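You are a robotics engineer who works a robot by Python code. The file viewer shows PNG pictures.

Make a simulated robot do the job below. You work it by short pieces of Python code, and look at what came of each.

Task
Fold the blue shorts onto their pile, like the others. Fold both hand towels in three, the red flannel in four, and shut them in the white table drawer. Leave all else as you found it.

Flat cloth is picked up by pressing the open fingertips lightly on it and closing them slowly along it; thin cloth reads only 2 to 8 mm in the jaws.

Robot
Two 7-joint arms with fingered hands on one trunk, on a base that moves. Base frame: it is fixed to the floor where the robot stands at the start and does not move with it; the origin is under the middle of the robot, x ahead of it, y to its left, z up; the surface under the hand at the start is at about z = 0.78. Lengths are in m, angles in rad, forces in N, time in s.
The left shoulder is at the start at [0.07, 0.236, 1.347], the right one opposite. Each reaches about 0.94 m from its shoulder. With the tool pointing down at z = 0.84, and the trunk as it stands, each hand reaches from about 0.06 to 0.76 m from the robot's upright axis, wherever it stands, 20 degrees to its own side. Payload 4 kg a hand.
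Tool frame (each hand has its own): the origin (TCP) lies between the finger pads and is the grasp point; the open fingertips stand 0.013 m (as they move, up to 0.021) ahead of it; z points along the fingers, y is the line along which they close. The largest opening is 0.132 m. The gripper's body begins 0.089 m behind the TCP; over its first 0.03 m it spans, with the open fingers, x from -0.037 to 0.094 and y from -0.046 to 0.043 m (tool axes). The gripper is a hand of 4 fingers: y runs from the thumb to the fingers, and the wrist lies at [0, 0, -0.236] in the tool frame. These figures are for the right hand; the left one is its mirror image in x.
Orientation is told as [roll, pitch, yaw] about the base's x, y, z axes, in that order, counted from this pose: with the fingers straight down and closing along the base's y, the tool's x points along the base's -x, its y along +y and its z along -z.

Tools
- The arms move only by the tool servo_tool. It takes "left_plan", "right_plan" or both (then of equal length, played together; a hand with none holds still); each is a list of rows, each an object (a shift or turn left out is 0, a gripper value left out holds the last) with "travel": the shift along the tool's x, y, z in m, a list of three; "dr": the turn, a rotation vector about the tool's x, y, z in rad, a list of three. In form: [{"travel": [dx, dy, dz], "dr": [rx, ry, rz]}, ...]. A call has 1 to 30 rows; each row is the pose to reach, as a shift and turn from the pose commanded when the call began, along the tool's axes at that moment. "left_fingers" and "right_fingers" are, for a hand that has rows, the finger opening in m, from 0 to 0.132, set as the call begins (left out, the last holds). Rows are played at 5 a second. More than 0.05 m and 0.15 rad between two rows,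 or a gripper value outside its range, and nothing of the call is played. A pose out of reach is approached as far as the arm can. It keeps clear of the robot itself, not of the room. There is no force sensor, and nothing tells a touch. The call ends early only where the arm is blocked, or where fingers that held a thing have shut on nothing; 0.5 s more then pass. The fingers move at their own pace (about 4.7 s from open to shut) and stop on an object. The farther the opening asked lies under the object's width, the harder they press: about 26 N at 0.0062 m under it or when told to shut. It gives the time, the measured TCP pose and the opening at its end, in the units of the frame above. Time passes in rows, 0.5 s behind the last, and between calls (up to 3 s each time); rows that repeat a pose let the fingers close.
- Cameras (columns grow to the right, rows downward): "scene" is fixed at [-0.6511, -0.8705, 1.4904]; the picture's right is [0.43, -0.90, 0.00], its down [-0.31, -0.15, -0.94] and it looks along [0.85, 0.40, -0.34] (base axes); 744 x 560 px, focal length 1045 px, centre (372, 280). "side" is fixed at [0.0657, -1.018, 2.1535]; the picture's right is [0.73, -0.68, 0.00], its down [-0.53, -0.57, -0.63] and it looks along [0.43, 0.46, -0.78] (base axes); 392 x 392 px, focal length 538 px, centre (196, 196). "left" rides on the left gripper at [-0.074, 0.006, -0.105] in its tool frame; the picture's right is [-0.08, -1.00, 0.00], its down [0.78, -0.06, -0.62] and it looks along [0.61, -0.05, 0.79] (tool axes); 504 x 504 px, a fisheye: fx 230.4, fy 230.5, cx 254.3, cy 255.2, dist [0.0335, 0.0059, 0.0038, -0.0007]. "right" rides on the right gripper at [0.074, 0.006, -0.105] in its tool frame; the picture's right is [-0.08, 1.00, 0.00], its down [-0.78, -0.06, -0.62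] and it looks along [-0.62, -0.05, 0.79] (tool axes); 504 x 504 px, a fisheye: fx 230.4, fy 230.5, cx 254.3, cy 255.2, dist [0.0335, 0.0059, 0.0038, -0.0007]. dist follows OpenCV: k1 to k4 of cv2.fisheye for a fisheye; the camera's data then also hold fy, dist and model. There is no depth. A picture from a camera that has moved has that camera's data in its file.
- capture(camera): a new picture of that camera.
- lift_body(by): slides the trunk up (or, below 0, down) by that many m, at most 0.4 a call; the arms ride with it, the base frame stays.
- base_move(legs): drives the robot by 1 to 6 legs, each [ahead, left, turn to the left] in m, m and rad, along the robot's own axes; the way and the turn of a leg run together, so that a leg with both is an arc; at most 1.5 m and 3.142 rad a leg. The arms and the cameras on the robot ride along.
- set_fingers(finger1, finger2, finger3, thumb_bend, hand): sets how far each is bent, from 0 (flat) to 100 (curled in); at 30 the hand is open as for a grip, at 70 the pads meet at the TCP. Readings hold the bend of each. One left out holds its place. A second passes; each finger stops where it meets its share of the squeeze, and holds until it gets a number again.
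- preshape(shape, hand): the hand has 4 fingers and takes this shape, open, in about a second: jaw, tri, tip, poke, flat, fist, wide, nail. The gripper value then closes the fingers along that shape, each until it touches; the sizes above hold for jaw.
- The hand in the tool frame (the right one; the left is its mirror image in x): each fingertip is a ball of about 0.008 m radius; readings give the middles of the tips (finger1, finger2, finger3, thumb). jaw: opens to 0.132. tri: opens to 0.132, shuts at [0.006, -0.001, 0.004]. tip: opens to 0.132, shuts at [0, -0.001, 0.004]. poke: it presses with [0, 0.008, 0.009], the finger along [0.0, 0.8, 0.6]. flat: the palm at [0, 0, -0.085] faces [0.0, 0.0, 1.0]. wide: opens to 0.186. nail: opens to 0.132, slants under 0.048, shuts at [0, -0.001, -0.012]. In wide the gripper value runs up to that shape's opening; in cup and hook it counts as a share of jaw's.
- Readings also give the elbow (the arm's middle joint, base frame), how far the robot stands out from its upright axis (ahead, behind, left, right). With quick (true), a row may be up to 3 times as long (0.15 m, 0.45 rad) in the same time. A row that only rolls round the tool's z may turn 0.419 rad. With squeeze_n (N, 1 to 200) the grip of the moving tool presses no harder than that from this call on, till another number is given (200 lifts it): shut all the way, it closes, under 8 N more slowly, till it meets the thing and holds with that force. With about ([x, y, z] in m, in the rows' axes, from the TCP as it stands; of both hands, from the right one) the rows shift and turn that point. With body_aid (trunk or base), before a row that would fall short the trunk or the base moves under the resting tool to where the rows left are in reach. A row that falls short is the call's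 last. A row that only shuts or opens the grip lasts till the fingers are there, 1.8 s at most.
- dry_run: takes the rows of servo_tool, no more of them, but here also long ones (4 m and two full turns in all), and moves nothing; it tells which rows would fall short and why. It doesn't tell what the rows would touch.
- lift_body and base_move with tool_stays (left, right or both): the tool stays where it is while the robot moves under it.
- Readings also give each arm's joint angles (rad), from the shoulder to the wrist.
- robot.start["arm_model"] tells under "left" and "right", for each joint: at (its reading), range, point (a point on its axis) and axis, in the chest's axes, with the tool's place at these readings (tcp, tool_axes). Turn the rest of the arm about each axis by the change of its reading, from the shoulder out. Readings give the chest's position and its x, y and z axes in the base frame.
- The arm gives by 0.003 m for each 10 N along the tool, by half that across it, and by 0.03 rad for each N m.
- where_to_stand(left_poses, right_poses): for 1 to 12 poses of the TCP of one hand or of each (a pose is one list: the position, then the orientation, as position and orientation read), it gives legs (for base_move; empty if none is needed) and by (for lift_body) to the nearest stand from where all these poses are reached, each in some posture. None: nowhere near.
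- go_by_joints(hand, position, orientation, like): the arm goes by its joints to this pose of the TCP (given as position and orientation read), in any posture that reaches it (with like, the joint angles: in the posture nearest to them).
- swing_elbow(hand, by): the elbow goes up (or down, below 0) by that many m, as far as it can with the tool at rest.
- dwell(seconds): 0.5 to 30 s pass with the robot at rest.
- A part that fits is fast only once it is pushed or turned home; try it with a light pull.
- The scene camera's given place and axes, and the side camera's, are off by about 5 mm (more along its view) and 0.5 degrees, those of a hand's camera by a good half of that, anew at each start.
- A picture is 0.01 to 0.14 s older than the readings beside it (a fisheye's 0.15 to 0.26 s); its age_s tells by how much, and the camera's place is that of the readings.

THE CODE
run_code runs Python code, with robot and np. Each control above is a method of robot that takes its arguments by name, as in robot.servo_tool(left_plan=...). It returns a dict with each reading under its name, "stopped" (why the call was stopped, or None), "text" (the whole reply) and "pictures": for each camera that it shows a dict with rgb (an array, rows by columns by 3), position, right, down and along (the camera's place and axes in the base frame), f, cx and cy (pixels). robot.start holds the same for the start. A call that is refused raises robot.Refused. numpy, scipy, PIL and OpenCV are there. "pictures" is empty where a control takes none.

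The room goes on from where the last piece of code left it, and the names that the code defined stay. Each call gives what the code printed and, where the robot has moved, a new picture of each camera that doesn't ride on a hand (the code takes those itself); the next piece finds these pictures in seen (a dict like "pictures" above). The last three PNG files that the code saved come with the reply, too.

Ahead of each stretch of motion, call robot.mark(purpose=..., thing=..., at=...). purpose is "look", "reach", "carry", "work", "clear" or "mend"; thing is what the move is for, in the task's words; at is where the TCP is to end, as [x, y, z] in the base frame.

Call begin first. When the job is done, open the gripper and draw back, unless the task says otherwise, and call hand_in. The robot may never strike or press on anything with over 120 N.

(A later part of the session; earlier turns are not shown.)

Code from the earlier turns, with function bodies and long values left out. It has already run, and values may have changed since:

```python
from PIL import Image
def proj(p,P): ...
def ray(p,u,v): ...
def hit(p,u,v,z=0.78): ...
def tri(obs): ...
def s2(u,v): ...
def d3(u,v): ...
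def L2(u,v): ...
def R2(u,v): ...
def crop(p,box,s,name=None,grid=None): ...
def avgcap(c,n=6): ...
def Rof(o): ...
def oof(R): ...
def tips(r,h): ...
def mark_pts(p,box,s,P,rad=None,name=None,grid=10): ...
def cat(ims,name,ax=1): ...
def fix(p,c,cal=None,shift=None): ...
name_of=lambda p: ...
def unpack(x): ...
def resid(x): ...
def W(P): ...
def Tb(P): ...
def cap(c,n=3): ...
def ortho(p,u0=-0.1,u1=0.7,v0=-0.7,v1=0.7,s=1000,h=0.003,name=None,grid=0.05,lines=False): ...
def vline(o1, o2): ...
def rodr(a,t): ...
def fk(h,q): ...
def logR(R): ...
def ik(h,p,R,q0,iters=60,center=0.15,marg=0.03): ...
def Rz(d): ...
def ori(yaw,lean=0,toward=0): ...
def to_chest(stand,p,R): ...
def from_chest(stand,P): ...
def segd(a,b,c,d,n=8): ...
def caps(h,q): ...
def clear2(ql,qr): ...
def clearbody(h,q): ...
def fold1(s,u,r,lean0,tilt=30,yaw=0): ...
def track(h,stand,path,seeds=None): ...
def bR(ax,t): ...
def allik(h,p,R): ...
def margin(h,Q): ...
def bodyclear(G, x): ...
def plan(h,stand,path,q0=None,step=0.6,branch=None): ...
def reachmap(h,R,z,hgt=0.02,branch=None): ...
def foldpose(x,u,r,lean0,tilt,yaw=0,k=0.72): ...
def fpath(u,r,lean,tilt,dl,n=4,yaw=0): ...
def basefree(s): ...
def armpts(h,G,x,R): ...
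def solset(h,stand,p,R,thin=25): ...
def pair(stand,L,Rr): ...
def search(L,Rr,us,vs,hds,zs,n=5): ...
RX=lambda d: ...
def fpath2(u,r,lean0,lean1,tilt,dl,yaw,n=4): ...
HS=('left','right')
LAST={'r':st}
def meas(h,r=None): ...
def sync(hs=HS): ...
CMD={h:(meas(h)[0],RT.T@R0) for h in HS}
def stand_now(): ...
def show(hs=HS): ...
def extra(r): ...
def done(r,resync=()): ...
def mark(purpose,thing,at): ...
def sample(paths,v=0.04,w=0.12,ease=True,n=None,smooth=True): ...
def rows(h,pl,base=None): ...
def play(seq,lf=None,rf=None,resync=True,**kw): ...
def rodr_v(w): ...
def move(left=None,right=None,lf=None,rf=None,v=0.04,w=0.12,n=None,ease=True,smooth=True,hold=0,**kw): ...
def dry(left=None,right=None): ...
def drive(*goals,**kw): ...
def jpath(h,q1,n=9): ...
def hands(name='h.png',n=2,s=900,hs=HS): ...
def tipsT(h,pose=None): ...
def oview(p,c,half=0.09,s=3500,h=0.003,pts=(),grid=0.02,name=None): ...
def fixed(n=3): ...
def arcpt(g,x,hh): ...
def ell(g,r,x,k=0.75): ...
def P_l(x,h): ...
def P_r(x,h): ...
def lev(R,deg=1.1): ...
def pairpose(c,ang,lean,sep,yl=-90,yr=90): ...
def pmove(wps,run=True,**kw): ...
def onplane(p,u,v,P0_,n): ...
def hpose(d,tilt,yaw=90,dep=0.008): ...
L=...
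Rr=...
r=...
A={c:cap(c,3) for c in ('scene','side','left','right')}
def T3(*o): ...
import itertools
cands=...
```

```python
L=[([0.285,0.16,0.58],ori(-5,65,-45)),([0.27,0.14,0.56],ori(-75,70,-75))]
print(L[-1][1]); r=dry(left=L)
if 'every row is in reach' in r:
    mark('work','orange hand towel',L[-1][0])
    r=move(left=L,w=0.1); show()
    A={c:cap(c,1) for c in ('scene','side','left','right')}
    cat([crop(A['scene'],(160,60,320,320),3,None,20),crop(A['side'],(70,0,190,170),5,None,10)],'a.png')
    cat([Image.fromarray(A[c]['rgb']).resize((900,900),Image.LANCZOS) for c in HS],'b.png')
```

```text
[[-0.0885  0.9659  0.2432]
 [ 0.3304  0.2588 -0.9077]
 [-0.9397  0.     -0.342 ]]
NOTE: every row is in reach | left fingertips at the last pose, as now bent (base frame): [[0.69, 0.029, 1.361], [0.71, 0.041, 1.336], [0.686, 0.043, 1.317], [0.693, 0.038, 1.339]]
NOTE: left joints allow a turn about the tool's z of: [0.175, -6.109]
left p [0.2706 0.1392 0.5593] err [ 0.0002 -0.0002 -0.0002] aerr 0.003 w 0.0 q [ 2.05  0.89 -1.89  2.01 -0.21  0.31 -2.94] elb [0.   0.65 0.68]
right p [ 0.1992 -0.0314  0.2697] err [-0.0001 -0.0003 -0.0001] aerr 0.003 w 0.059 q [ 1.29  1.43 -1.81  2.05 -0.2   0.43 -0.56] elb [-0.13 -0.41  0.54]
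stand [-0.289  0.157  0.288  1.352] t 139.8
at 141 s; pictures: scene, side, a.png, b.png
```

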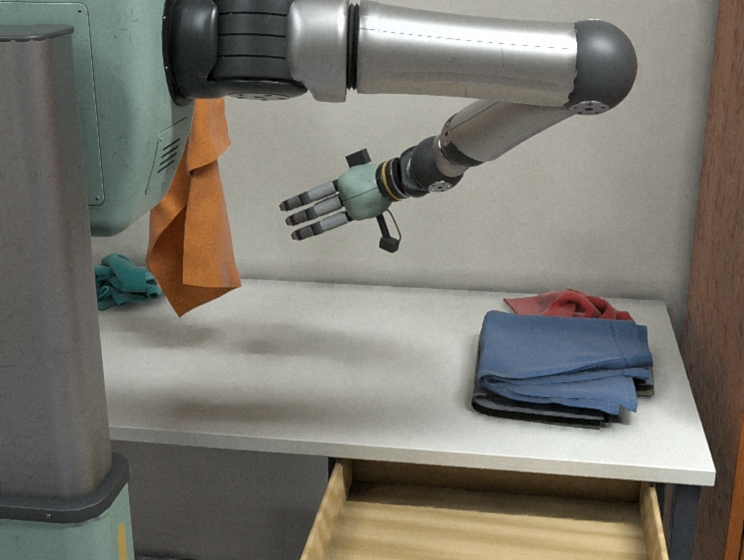

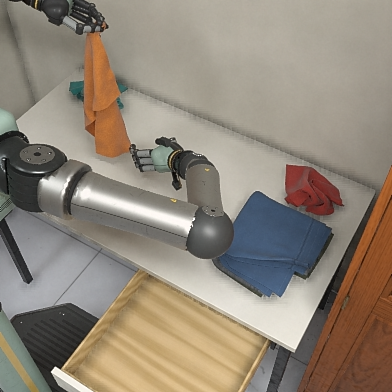

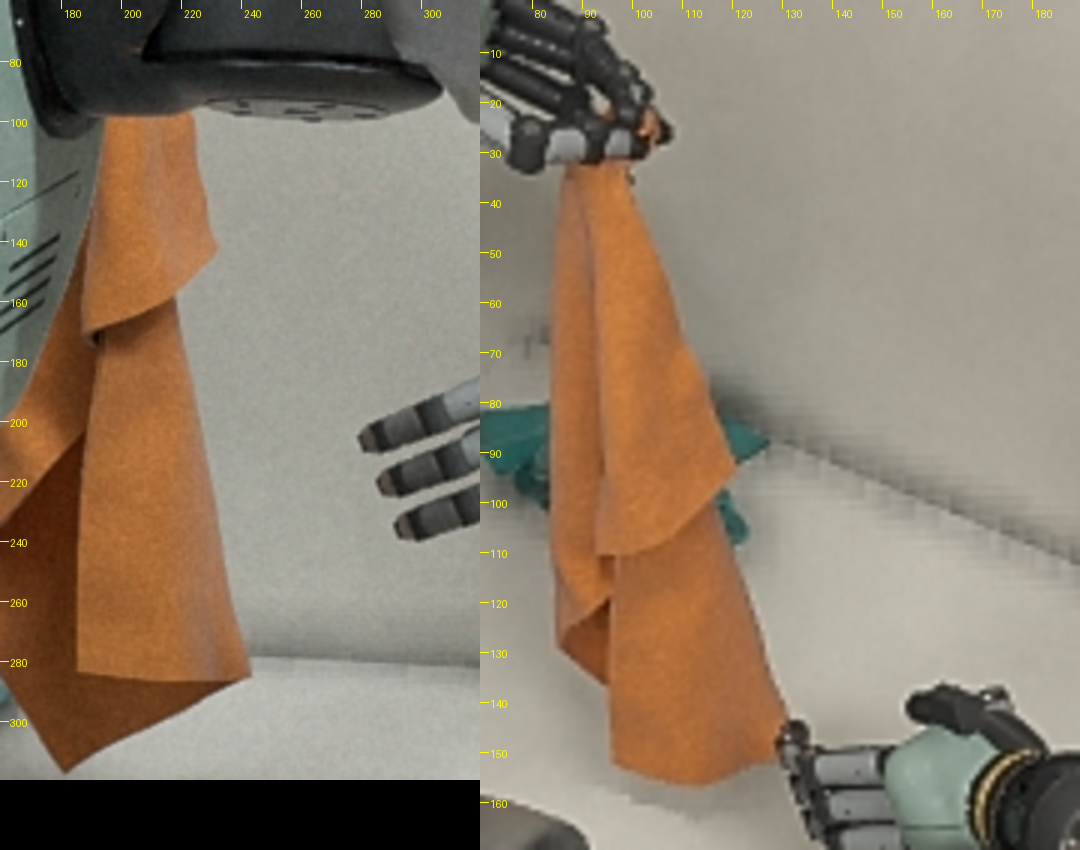

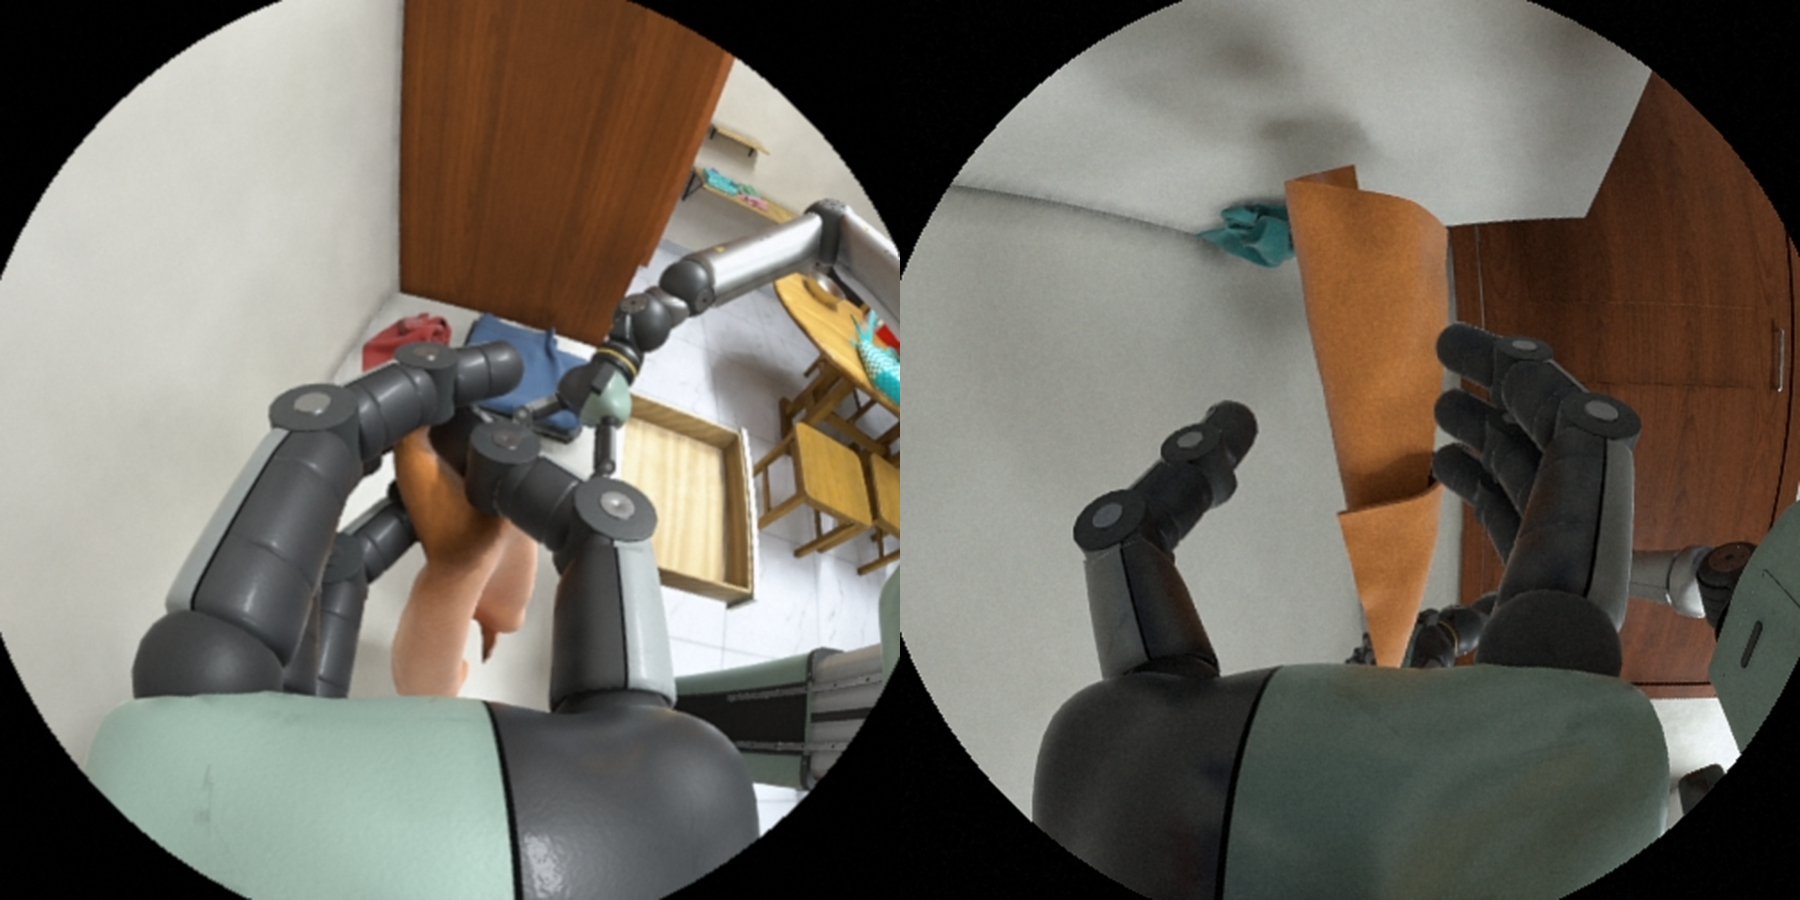

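```python
A={c:cap(c,1) for c in ('scene','side','left','right')}
cat([crop(A['scene'],(170,90,260,200),7,None,10),crop(A['side'],(80,50,140,130),10,None,10),crop(A['right'],(225,240,320,350),7,None,10)],'a.png')
```

```text
at 141 s; pictures: a.png
```

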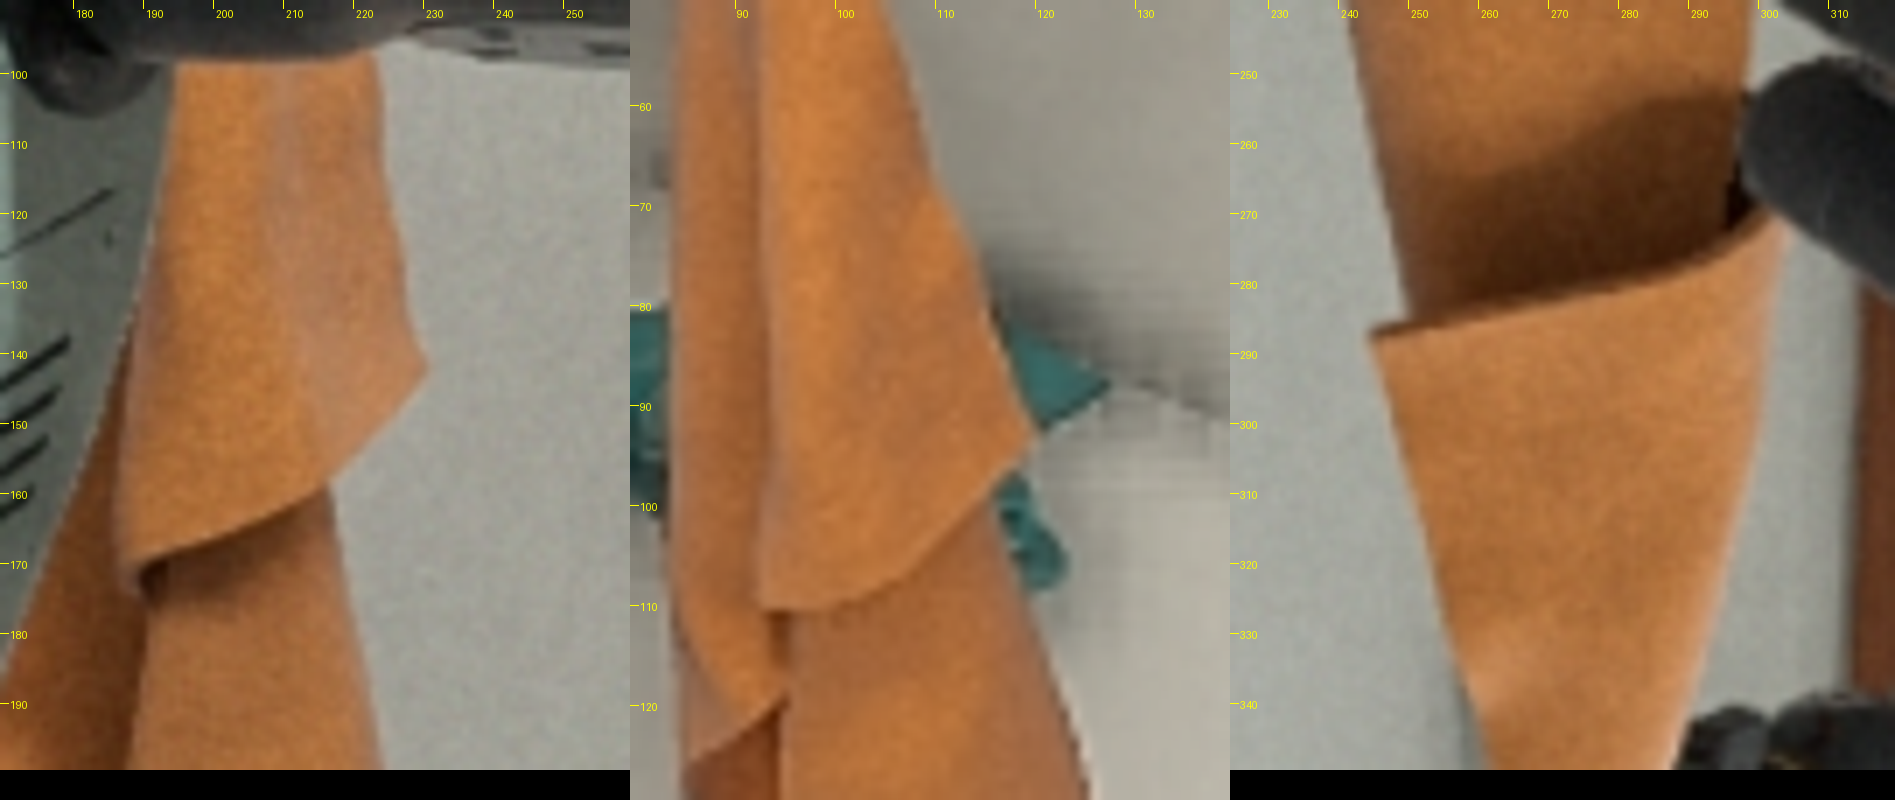

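```python
def curve_match(ca,pa,cb,poly):
    """3D points for pixels pa in camera ca that lie on the polyline poly of camera cb"""
    poly=np.array(poly,float); dense=np.vstack([np.linspace(a,b,25) for a,b in zip(poly[:-1],poly[1:])]); out=[]
    for p in pa:
        rs=[tri([(A[ca],*p),(A[cb],*q)]) for q in dense]; X,res=min(rs,key=lambda t:max(t[1])); out.append(np.r_[Tb(X),max(res)])
    return np.array(out).round(3)
print(T3(('scene',231,142),('side',120.5,92.5),('right',244.5,287)))
print(curve_match('right',[(255,285),(265,283),(275,281),(285,279),(295,275),(302,270)],'scene',[(231,142),(216,159),(202,166),(189,171),(186,169)]))
print(curve_match('right',[(255,285),(265,283),(275,281),(285,279),(295,275),(302,270)],'side',[(120.5,92.5),(115,99),(107,107),(100,110),(93,110)]))
print('short edge',curve_match('right',[(248,302),(253,322),(259,340)],'side',[(120.5,92.5),(116,82),(111,71),(105,52)]))
print('inner flap edge',curve_match('right',[(250,283),(246,266),(242,245)],'scene',[(214,150),(216,159),(220,180),(224,197),(243,285)]))
print(T3(('scene',243,285),('right',215.5,102)),T3(('scene',182,317),('right',254.5,93)))
```

```text
(array([0.273, 0.104, 0.359]), array([0.0005, 0.0018, 0.0022]))
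[[0.257 0.106 0.355 0.   ]
 [0.243 0.108 0.351 0.   ]
 [0.23  0.11  0.348 0.   ]
 [0.218 0.111 0.346 0.   ]
 [0.206 0.119 0.342 0.   ]
 [0.199 0.128 0.338 0.   ]]
[[0.256 0.105 0.354 0.   ]
 [0.243 0.106 0.351 0.   ]
 [0.23  0.108 0.348 0.   ]
 [0.217 0.11  0.345 0.   ]
 [0.206 0.119 0.342 0.   ]
 [0.199 0.129 0.339 0.   ]]
short edge [[0.262 0.092 0.373 0.   ]
 [0.266 0.111 0.413 0.   ]
 [0.261 0.115 0.445 0.   ]]
inner flap edge [[0.269 0.126 0.353 0.007]
 [0.28  0.133 0.337 0.   ]
 [0.281 0.129 0.306 0.   ]]
(array([0.288, 0.098, 0.116]), array([0.0004, 0.0004])) (array([0.273, 0.202, 0.061]), array([0.0018, 0.0018]))
at 141 s; pictures: none, as the robot has not moved
```

```python
pL,RL=CMD['left']; C2=np.array([0.273,0.104,0.359]); fd=np.array([-0.043,0.005,-0.011]); fd/=np.linalg.norm(fd)
s0=stand_now(); ql=np.array(LAST['r']['left_joint angles']); qr=np.array(LAST['r']['right_joint angles'])
for dlt in (-20,-30,-40,-50):
  for pos in ([0.25,0.14,0.55],[0.18,0.17,0.54],[0.14,0.19,0.53]):
    pos=np.array(pos); Lp=[(pL+(pos-pL)*f,Rz(dlt*f)@RL) for f in (0,0.33,0.66,1)]
    m,q=plan('left',s0,Lp,q0=ql,step=0.5)
    c=pos+Rz(dlt)@(C2-pL); out=[]
    for mis in (10,25,40):
        ph=173+dlt-mis; mr,q2=plan('right',s0,[(c,ori(ph,72,ph))],branch='up'); out.append((ph,round(mr,2)))
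    print(dlt,pos,round(m,2),None if q is None else q[-1].round(1),out)
```

```text
-20 [0.25 0.14 0.55] 0.15 [ 2.3  0.7 -2.4  1.8  0.4  0.7 -2.8] [(143, 0.23), (128, 0.5), (113, 0.5)]
-20 [0.18 0.17 0.54] 0.05 [ 2.4  0.8 -2.5  2.   0.3  0.7 -3. ] [(143, 0.42), (128, 0.5), (113, 0.5)]
-20 [0.14 0.19 0.53] -2.0 [ 0.9  0.8 -0.4  2.1 -1.2  0.5  2.9] [(143, 0.5), (128, 0.5), (113, 0.5)]
-30 [0.25 0.14 0.55] 0.15 [ 2.2  0.6 -2.4  1.6  0.5  1.  -2.8] [(133, 0.42), (118, 0.5), (103, 0.5)]
-30 [0.18 0.17 0.54] 0.05 [ 2.3  0.7 -2.5  1.9  0.4  0.9 -3. ] [(133, 0.5), (118, 0.5), (103, 0.5)]
-30 [0.14 0.19 0.53] -2.0 [ 1.1  0.8 -0.7  2.  -1.2  0.7  2.7] [(133, 0.5), (118, 0.5), (103, 0.5)]
-40 [0.25 0.14 0.55] 0.15 [ 2.   0.5 -2.3  1.4  0.7  1.2 -2.7] [(123, 0.5), (108, 0.5), (93, 0.5)]
-40 [0.18 0.17 0.54] 0.1 [ 2.2  0.7 -2.4  1.7  0.5  1.1 -2.9] [(123, 0.5), (108, 0.5), (93, 0.5)]
-40 [0.14 0.19 0.53] 0.0 [ 2.3  0.7 -2.5  1.9  0.5  1.  -3. ] [(123, 0.5), (108, 0.5), (93, 0.39)]
-50 [0.25 0.14 0.55] 0.15 [ 1.9  0.4 -2.1  1.2  0.8  1.4 -2.6] [(113, 0.5), (98, 0.5), (83, 0.5)]
-50 [0.18 0.17 0.54] 0.12 [ 2.1  0.6 -2.3  1.6  0.7  1.3 -2.8] [(113, 0.5), (98, 0.5), (83, 0.36)]
-50 [0.14 0.19 0.53] 0.06 [ 2.2  0.6 -2.5  1.8  0.7  1.2 -2.9] [(113, 0.5), (98, 0.44), (83, 0.25)]
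at 141 s; pictures: none, as the robot has not moved
```

```python
pos=np.array([0.24,0.14,0.55]); dlt=-35; c=pos+Rz(dlt)@(C2-pL); f2=Rz(dlt)@fd; oR=ori(122,75,122)
pre=c-0.07*np.array([f2[0],f2[1],0])/np.hypot(f2[0],f2[1])+[0,0,0.012]
L=[((pL+pos)/2,Rz(dlt/2)@RL),(pos,Rz(dlt)@RL)]; Rr=[([0.25,-0.01,0.325],ori(100,70,100)),(pre,oR)]
r=dry(left=L,right=Rr)
if 'every row is in reach' in r:
    mark('reach','orange hand towel',c)
    r=move(left=L,right=Rr,rf=0.034,v=0.025,w=0.08); show()
    A={c_:cap(c_,1) for c_ in ('scene','side','left','right')}
    cat([crop(A['scene'],(160,90,320,260),4,None,20),crop(A['side'],(70,40,170,150),6,None,10),crop(A['right'],(130,130,350,380),3,None,20)],'a.png')
```

```text
NOTE: every row is in reach | left fingertips at the last pose, as now bent (base frame): [[0.655, 0.027, 1.352], [0.679, 0.025, 1.327], [0.658, 0.041, 1.308], [0.664, 0.033, 1.33]] | right fingertips at the last pose, as now bent (base frame): [[0.697, -0.061, 1.118], [0.693, -0.057, 1.14], [0.688, -0.053, 1.162], [0.745, 0.0, 1.14]]
NOTE: left joints allow a turn about the tool's z of: [0.349, -6.283] | right joints allow a turn about the tool's z of: [4.887, -4.014]
left p [0.2409 0.14   0.5496] err [ 0.0003  0.     -0.0001] aerr 0.005 w 0.0 q [ 2.06  0.66 -2.12  1.62  0.18  1.05 -3.01] elb [0.05 0.59 0.69]
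right p [0.2749 0.0632 0.3616] err [0.0002 0.0001 0.    ] aerr 0.004 w 0.0343 q [ 1.64  0.59 -2.04  1.13 -0.56  1.53 -0.94] elb [ 0.1  -0.24  0.58]
stand [-0.289  0.157  0.288  1.352] t 144.4
at 145 s; pictures: scene, side, a.png
```

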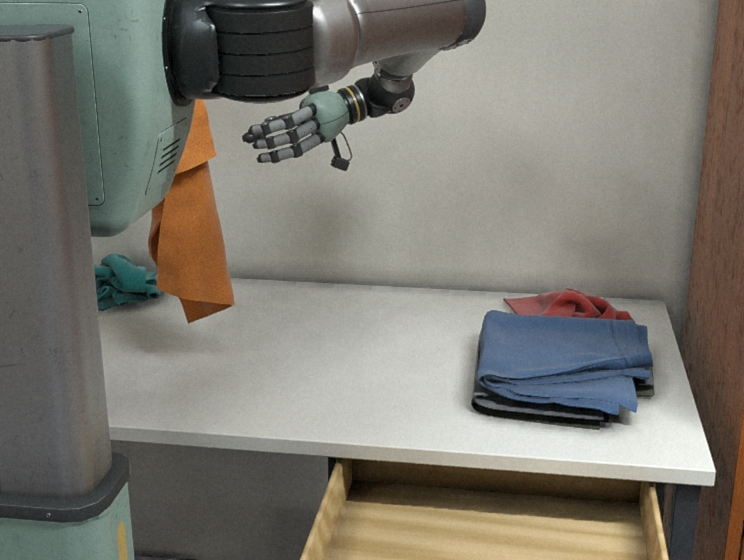

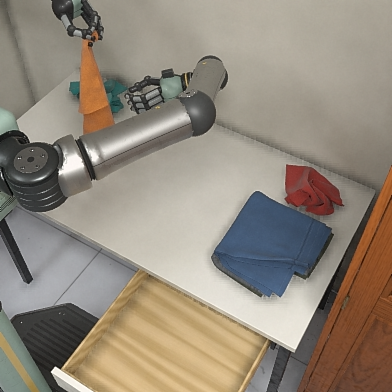

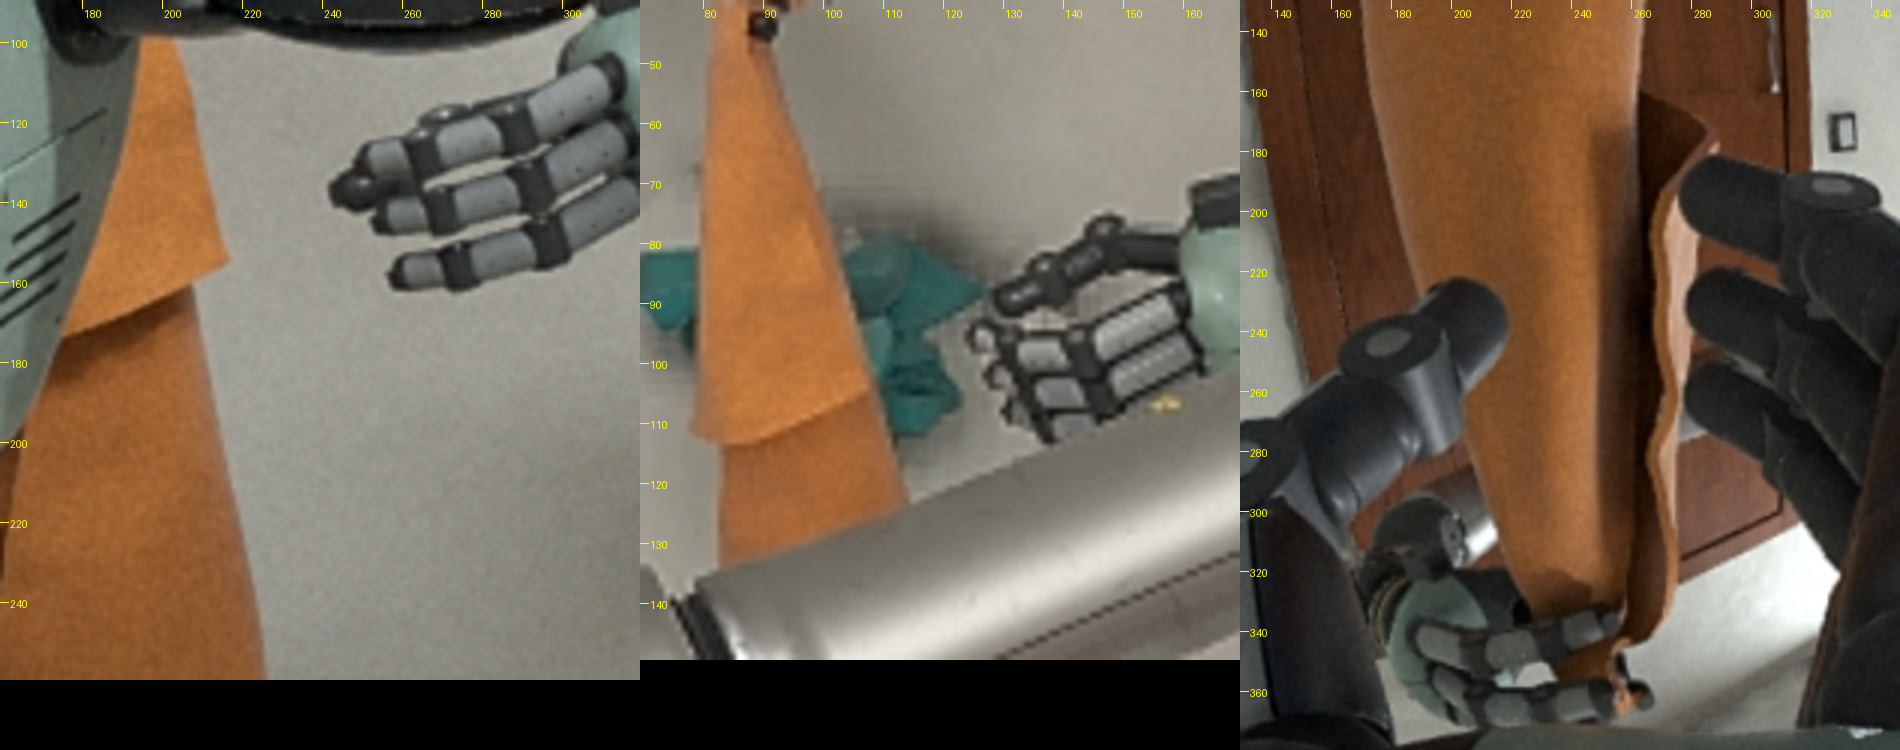

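```python
A={c_:cap(c_,1) for c_ in ('scene','side','left','right')}
cat([crop(A['scene'],(170,110,270,200),6,None,10),crop(A['side'],(70,60,140,130),8,None,10),crop(A['right'],(170,140,320,300),4,None,10)],'a.png')
Image.fromarray(A['left']['rgb']).resize((1008,1008),Image.LANCZOS).save('b.png')
```

```text
at 145 s; pictures: a.png, b.png
```

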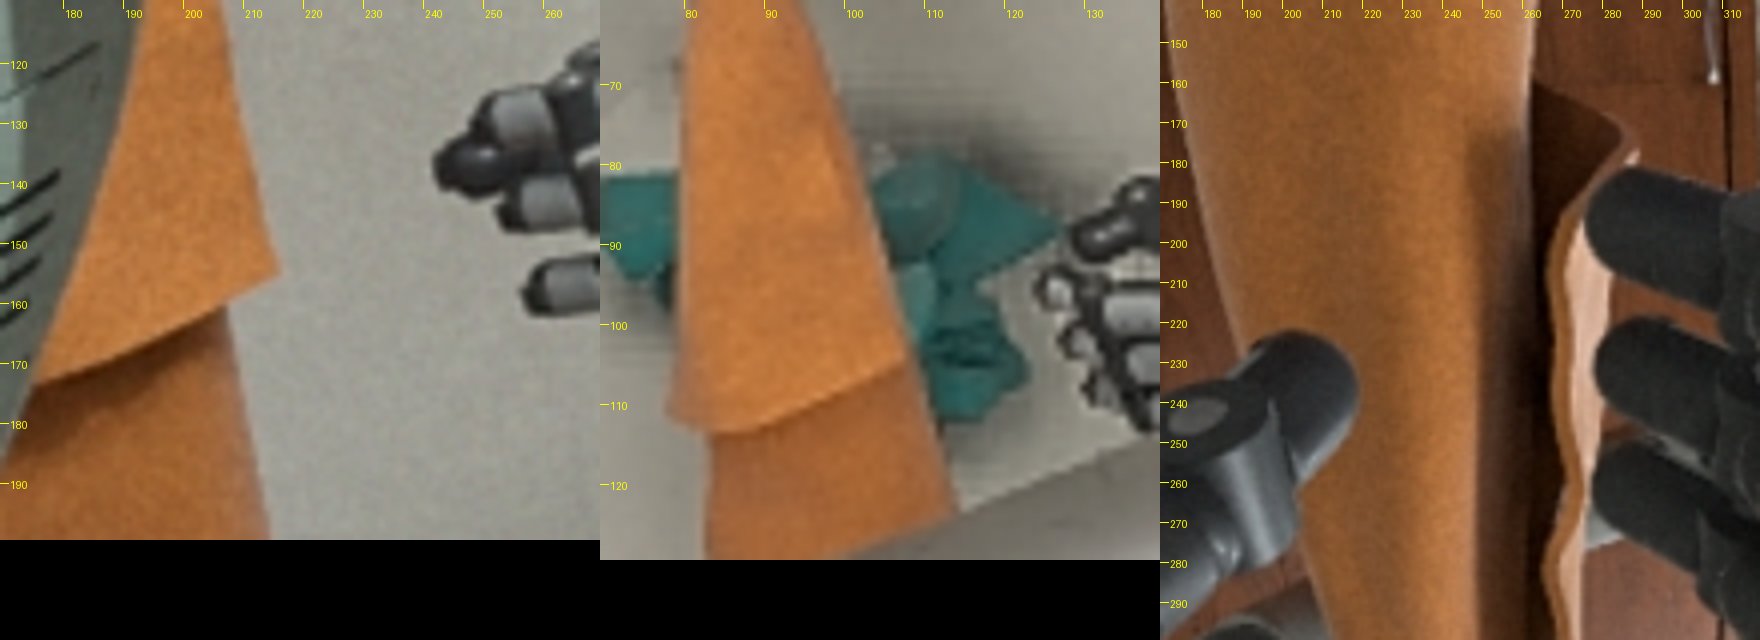

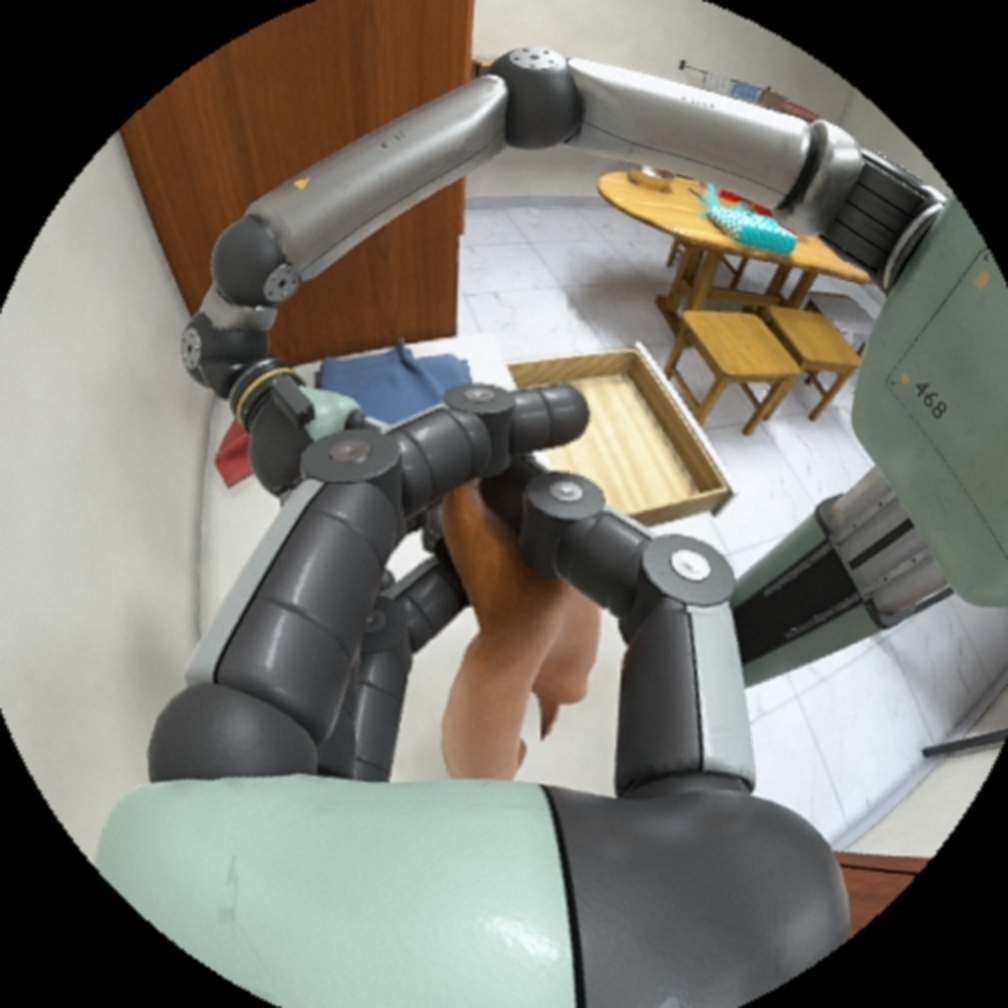

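```python
c,res=T3(('scene',216,154.5),('side',108,103.5),('right',267.5,208)); pR,RR=meas('right'); print(c,res,'tool',RR.T@(c-pR))
e=curve_match('scene',[(207,160),(197,165),(187,169)],'side',[(108,103.5),(96,109),(89,113),(82,113)]); print(e,(e[:,:3]-pR)@RR)
e=curve_match('right',[(269,240),(271,262),(267,282)],'scene',[(216,154.5),(211,135),(207,110)]); print(e,(e[:,:3]-pR)@RR)
e=curve_match('right',[(178,175),(184,205),(190,228)],'side',[(104,88),(108,103.5),(111,114),(114,123)]); print('inner edge',e,(e[:,:3]-pR)@RR)
```

```text
[0.226 0.113 0.353] [0.0036 0.0022 0.0053] tool [-0.0097  0.015   0.068 ]
[[0.214 0.125 0.344 0.   ]
 [0.2   0.136 0.339 0.   ]
 [0.177 0.145 0.338 0.   ]] [[-0.0054  0.0189  0.0863]
 [-0.005   0.0249  0.1038]
 [-0.0093  0.0396  0.1232]]
[[0.223 0.121 0.39  0.   ]
 [0.221 0.123 0.414 0.   ]
 [0.227 0.121 0.424 0.008]] [[-0.0476  0.0132  0.0663]
 [-0.0715  0.0138  0.0626]
 [-0.0798  0.0097  0.0553]]
inner edge [[0.286 0.172 0.323 0.   ]
 [0.282 0.167 0.349 0.005]
 [0.276 0.157 0.365 0.012]] [[ 0.0147 -0.0671  0.0934]
 [-0.0099 -0.0611  0.0845]
 [-0.0239 -0.0507  0.0752]]
at 145 s; pictures: none, as the robot has not moved
```

```python
pC,RC=CMD['right']; g=pC+RC@np.array([-0.032,0.021,0.086])
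mark('reach','orange hand towel',g)
r=move(right=[(pC+RC@np.array([-0.027,0.021,0.045]),RC),(g,RC)],v=0.015); show(('right',))
A={c_:cap(c_,1) for c_ in ('scene','side','right')}
cat([crop(A['scene'],(170,100,280,200),5,None,10),crop(A['side'],(70,60,140,130),7,None,10),crop(A['right'],(150,130,350,330),4,None,10)],'a.png')
```

```text
NOTE: right joints allow a turn about the tool's z of: [4.363, -3.142]
right p [0.2083 0.1278 0.3702] err [-0.     -0.0005  0.    ] aerr 0.002 w 0.0343 q [ 1.55  0.71 -1.8   1.5  -0.6   1.21 -0.82] elb [ 0.08 -0.28  0.56]
stand [-0.289  0.157  0.288  1.352] t 147.6
at 148 s; pictures: scene, side, a.png
```

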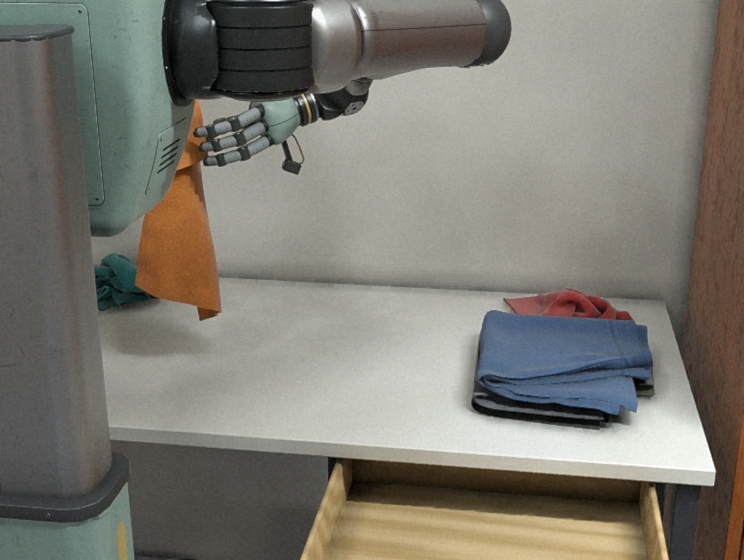

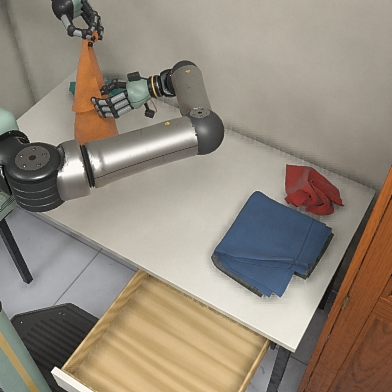

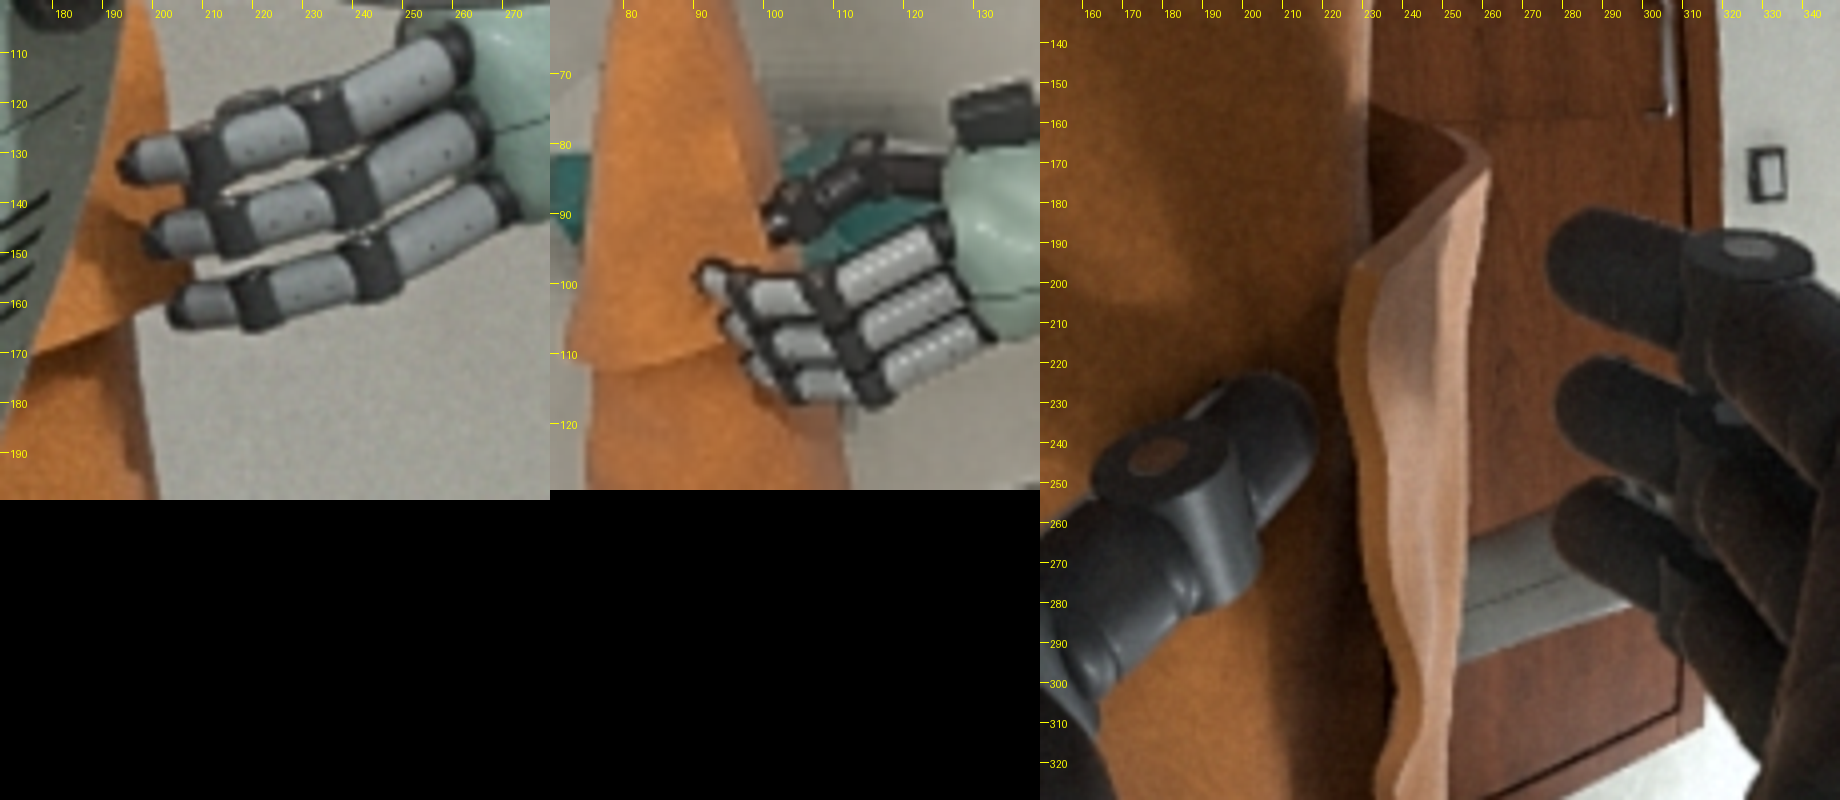

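```python
pC,RC=CMD['right']; g=pC+RC@np.array([0.0,0.005,0.010])
r=move(right=[(g,RC)],n=3,hold=4,rf=0); show(); print(r['right_fingertips'])
A={c_:cap(c_,1) for c_ in ('scene','side','right')}
cat([crop(A['scene'],(170,100,280,200),5,None,10),crop(A['side'],(70,60,140,130),7,None,10),crop(A['right'],(150,130,350,330),4,None,10)],'a.png')
```

```text
NOTE: right joints allow a turn about the tool's z of: [4.189, -3.142]
left p [0.2408 0.14   0.5496] err [ 0.0001 -0.0001 -0.0001] aerr 0.005 w 0.0 q [ 2.06  0.66 -2.12  1.62  0.18  1.05 -3.01] elb [0.05 0.59 0.69]
right p [0.1989 0.1341 0.3671] err [-0.      0.0001 -0.0001] aerr 0.002 w 0.0 q [ 1.53  0.72 -1.78  1.54 -0.6   1.18 -0.8 ] elb [ 0.07 -0.28  0.55]
stand [-0.289  0.157  0.288  1.352] t 153.6
[[0.023, 0.0019, 0.0053], [0.0, 0.0108, 0.0071], [-0.0227, 0.0064, 0.0045], [-0.0004, -0.0091, 0.0049]]
at 154 s; pictures: scene, side, a.png
```

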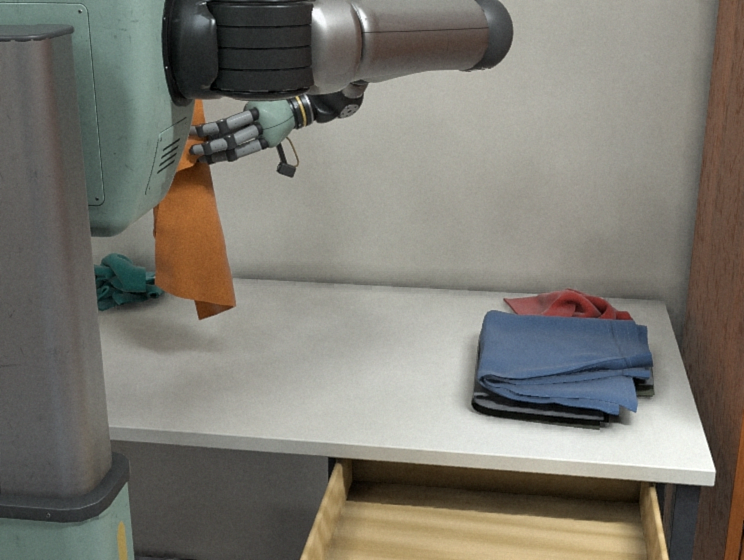

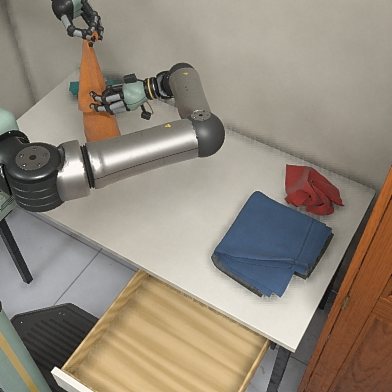

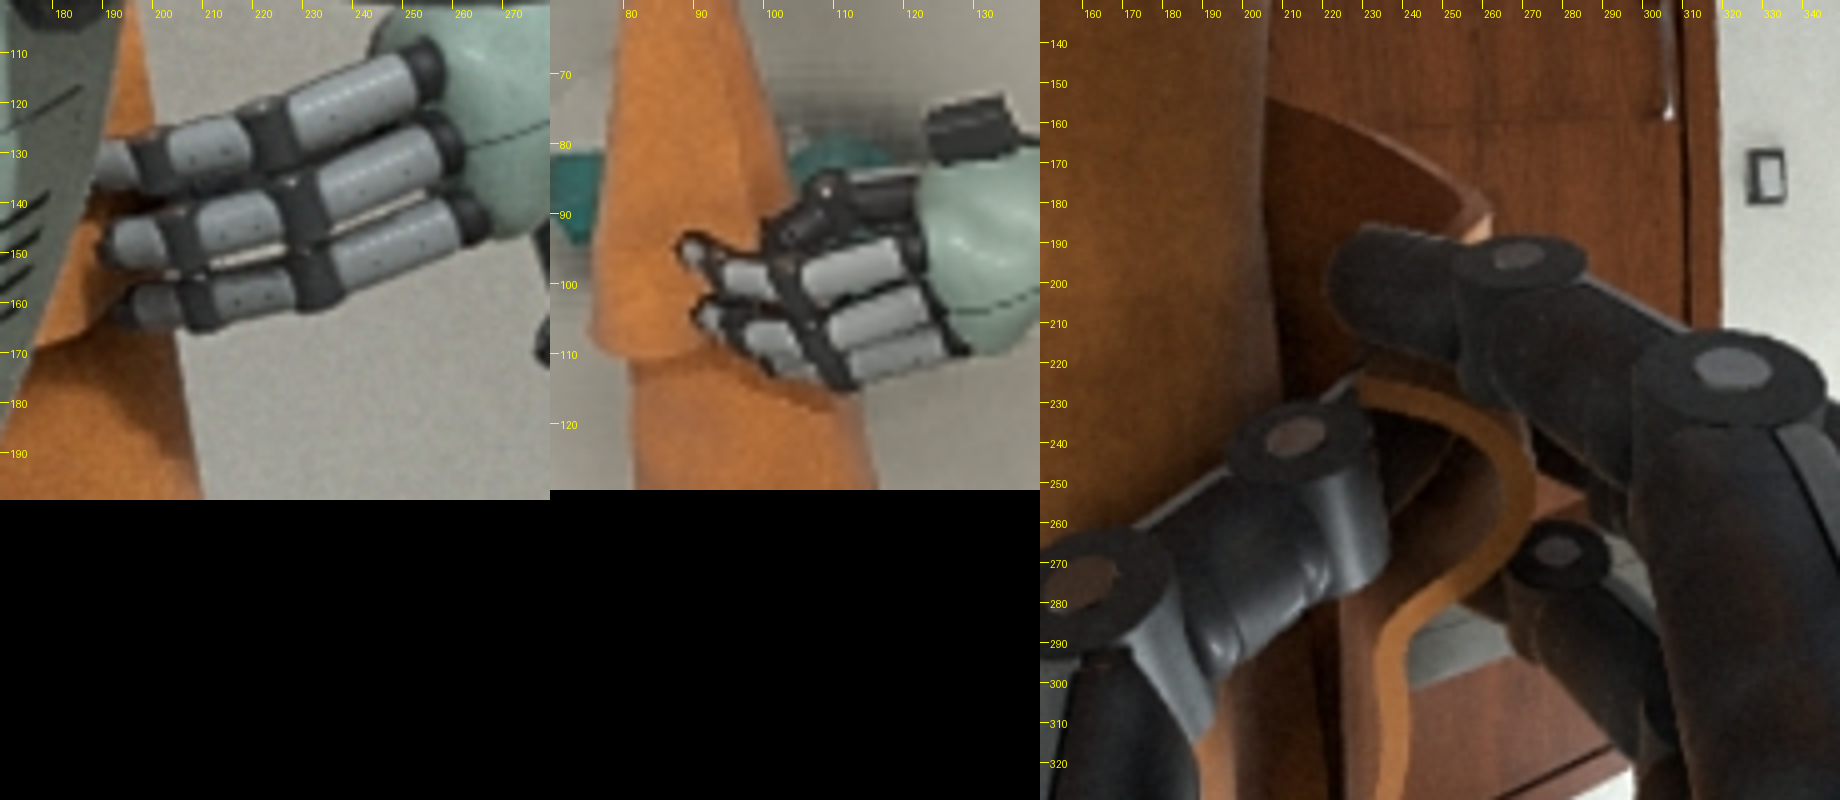

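```python
pl,Rl=CMD['left']; pr,Rr_=CMD['right']; d0=pl-pr; c_0=(pl+pr)/2; c_1=np.array([0.22,0.15,0.47]); d1=np.array([0,0.186,0.0])
def slerp(Ra,Rb,f): return rodr_v(f*logR(Rb@Ra.T))@Ra
L=[];Rr=[]
for f in (0.25,0.5,0.75,1):
    d=(1-f)*d0+f*d1; d*=(0.182 if f<1 else 0.186)/np.linalg.norm(d); cc=(1-f)*c_0+f*c_1
    L.append((cc+d/2,slerp(Rl,ori(-85,62,-75),f))); Rr.append((cc-d/2,slerp(Rr_,ori(90,30,25),f)))
r=dry(left=L,right=Rr)
if 'every row is in reach' in r:
    mark('work','orange hand towel',Rr[-1][0])
    r=move(left=L,right=Rr,v=0.02,w=0.09); show(); P3=hands(n=1)
```

```text
NOTE: left hand would fall short: row 2, 3, 4 (row 2: joint 3, 7 at its end (1 is at the shoulder); short by 0.004 m and 0.017 rad; another posture of the arm reaches the last pose; with body_aid the robot looks for a place from which the rows are in reach) | left fingertips at the last pose, as now bent (base frame): [[0.608, 0.11, 1.269], [0.633, 0.124, 1.247], [0.608, 0.133, 1.228], [0.615, 0.125, 1.249]] | right fingertips at the last pose, as now bent (base frame): [[0.689, -0.071, 1.253], [0.659, -0.053, 1.235], [0.668, -0.029, 1.256], [0.67, -0.052, 1.249]]
at 158 s; pictures: scene, side
```

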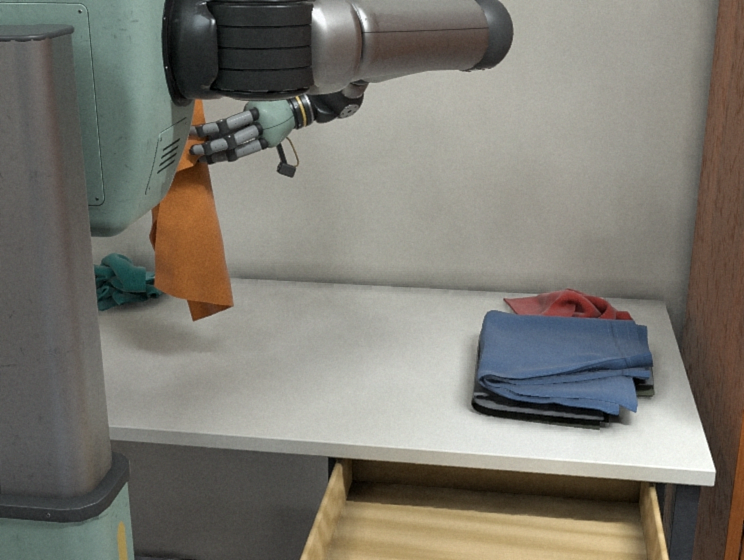

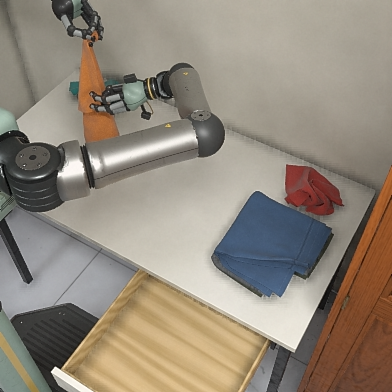

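```python
L=[];Rr=[]; oLs=[ori(-62,66,-95),ori(-10,56,-70),ori(42,43,-45),ori(90,30,-25)]
for f,o in zip((0.25,0.5,0.75,1),oLs):
    d=(1-f)*d0+f*d1; d*=(0.178 if f<1 else 0.184)/np.linalg.norm(d); cc=(1-f)*c_0+f*c_1
    L.append((cc+d/2,o)); Rr.append((cc-d/2,slerp(Rr_,ori(90,30,25),f**1.5)))
r=dry(left=L,right=Rr)
if 'every row is in reach' in r:
    mark('work','orange hand towel',Rr[-1][0])
    r=move(left=L,right=Rr,v=0.02,w=0.13); show(); P3=hands(n=1)
```

```text
NOTE: every row is in reach | left fingertips at the last pose, as now bent (base frame): [[0.623, 0.151, 1.253], [0.613, 0.121, 1.237], [0.631, 0.106, 1.259], [0.621, 0.126, 1.251]] | right fingertips at the last pose, as now bent (base frame): [[0.689, -0.07, 1.253], [0.659, -0.052, 1.235], [0.668, -0.028, 1.256], [0.67, -0.051, 1.249]]
NOTE: left joints allow a turn about the tool's z of: [3.142, -2.967] | right joints allow a turn about the tool's z of: [2.967, -2.967]
left p [0.22   0.2412 0.47  ] err [-0.     -0.0003  0.    ] aerr 0.002 w 0.0 q [ 2.48  0.61 -2.    2.25 -1.    0.14  0.1 ] elb [-0.02  0.57  0.8 ]
right p [0.2207 0.0583 0.4694] err [ 0.0002  0.0001 -0.0002] aerr 0.004 w 0.0 q [ 2.24  0.74 -1.72  2.25 -1.25  0.1   0.02] elb [ 0.01 -0.28  0.74]
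stand [-0.289  0.157  0.288  1.351] t 163.8
at 164 s; pictures: scene, side, h.png
```

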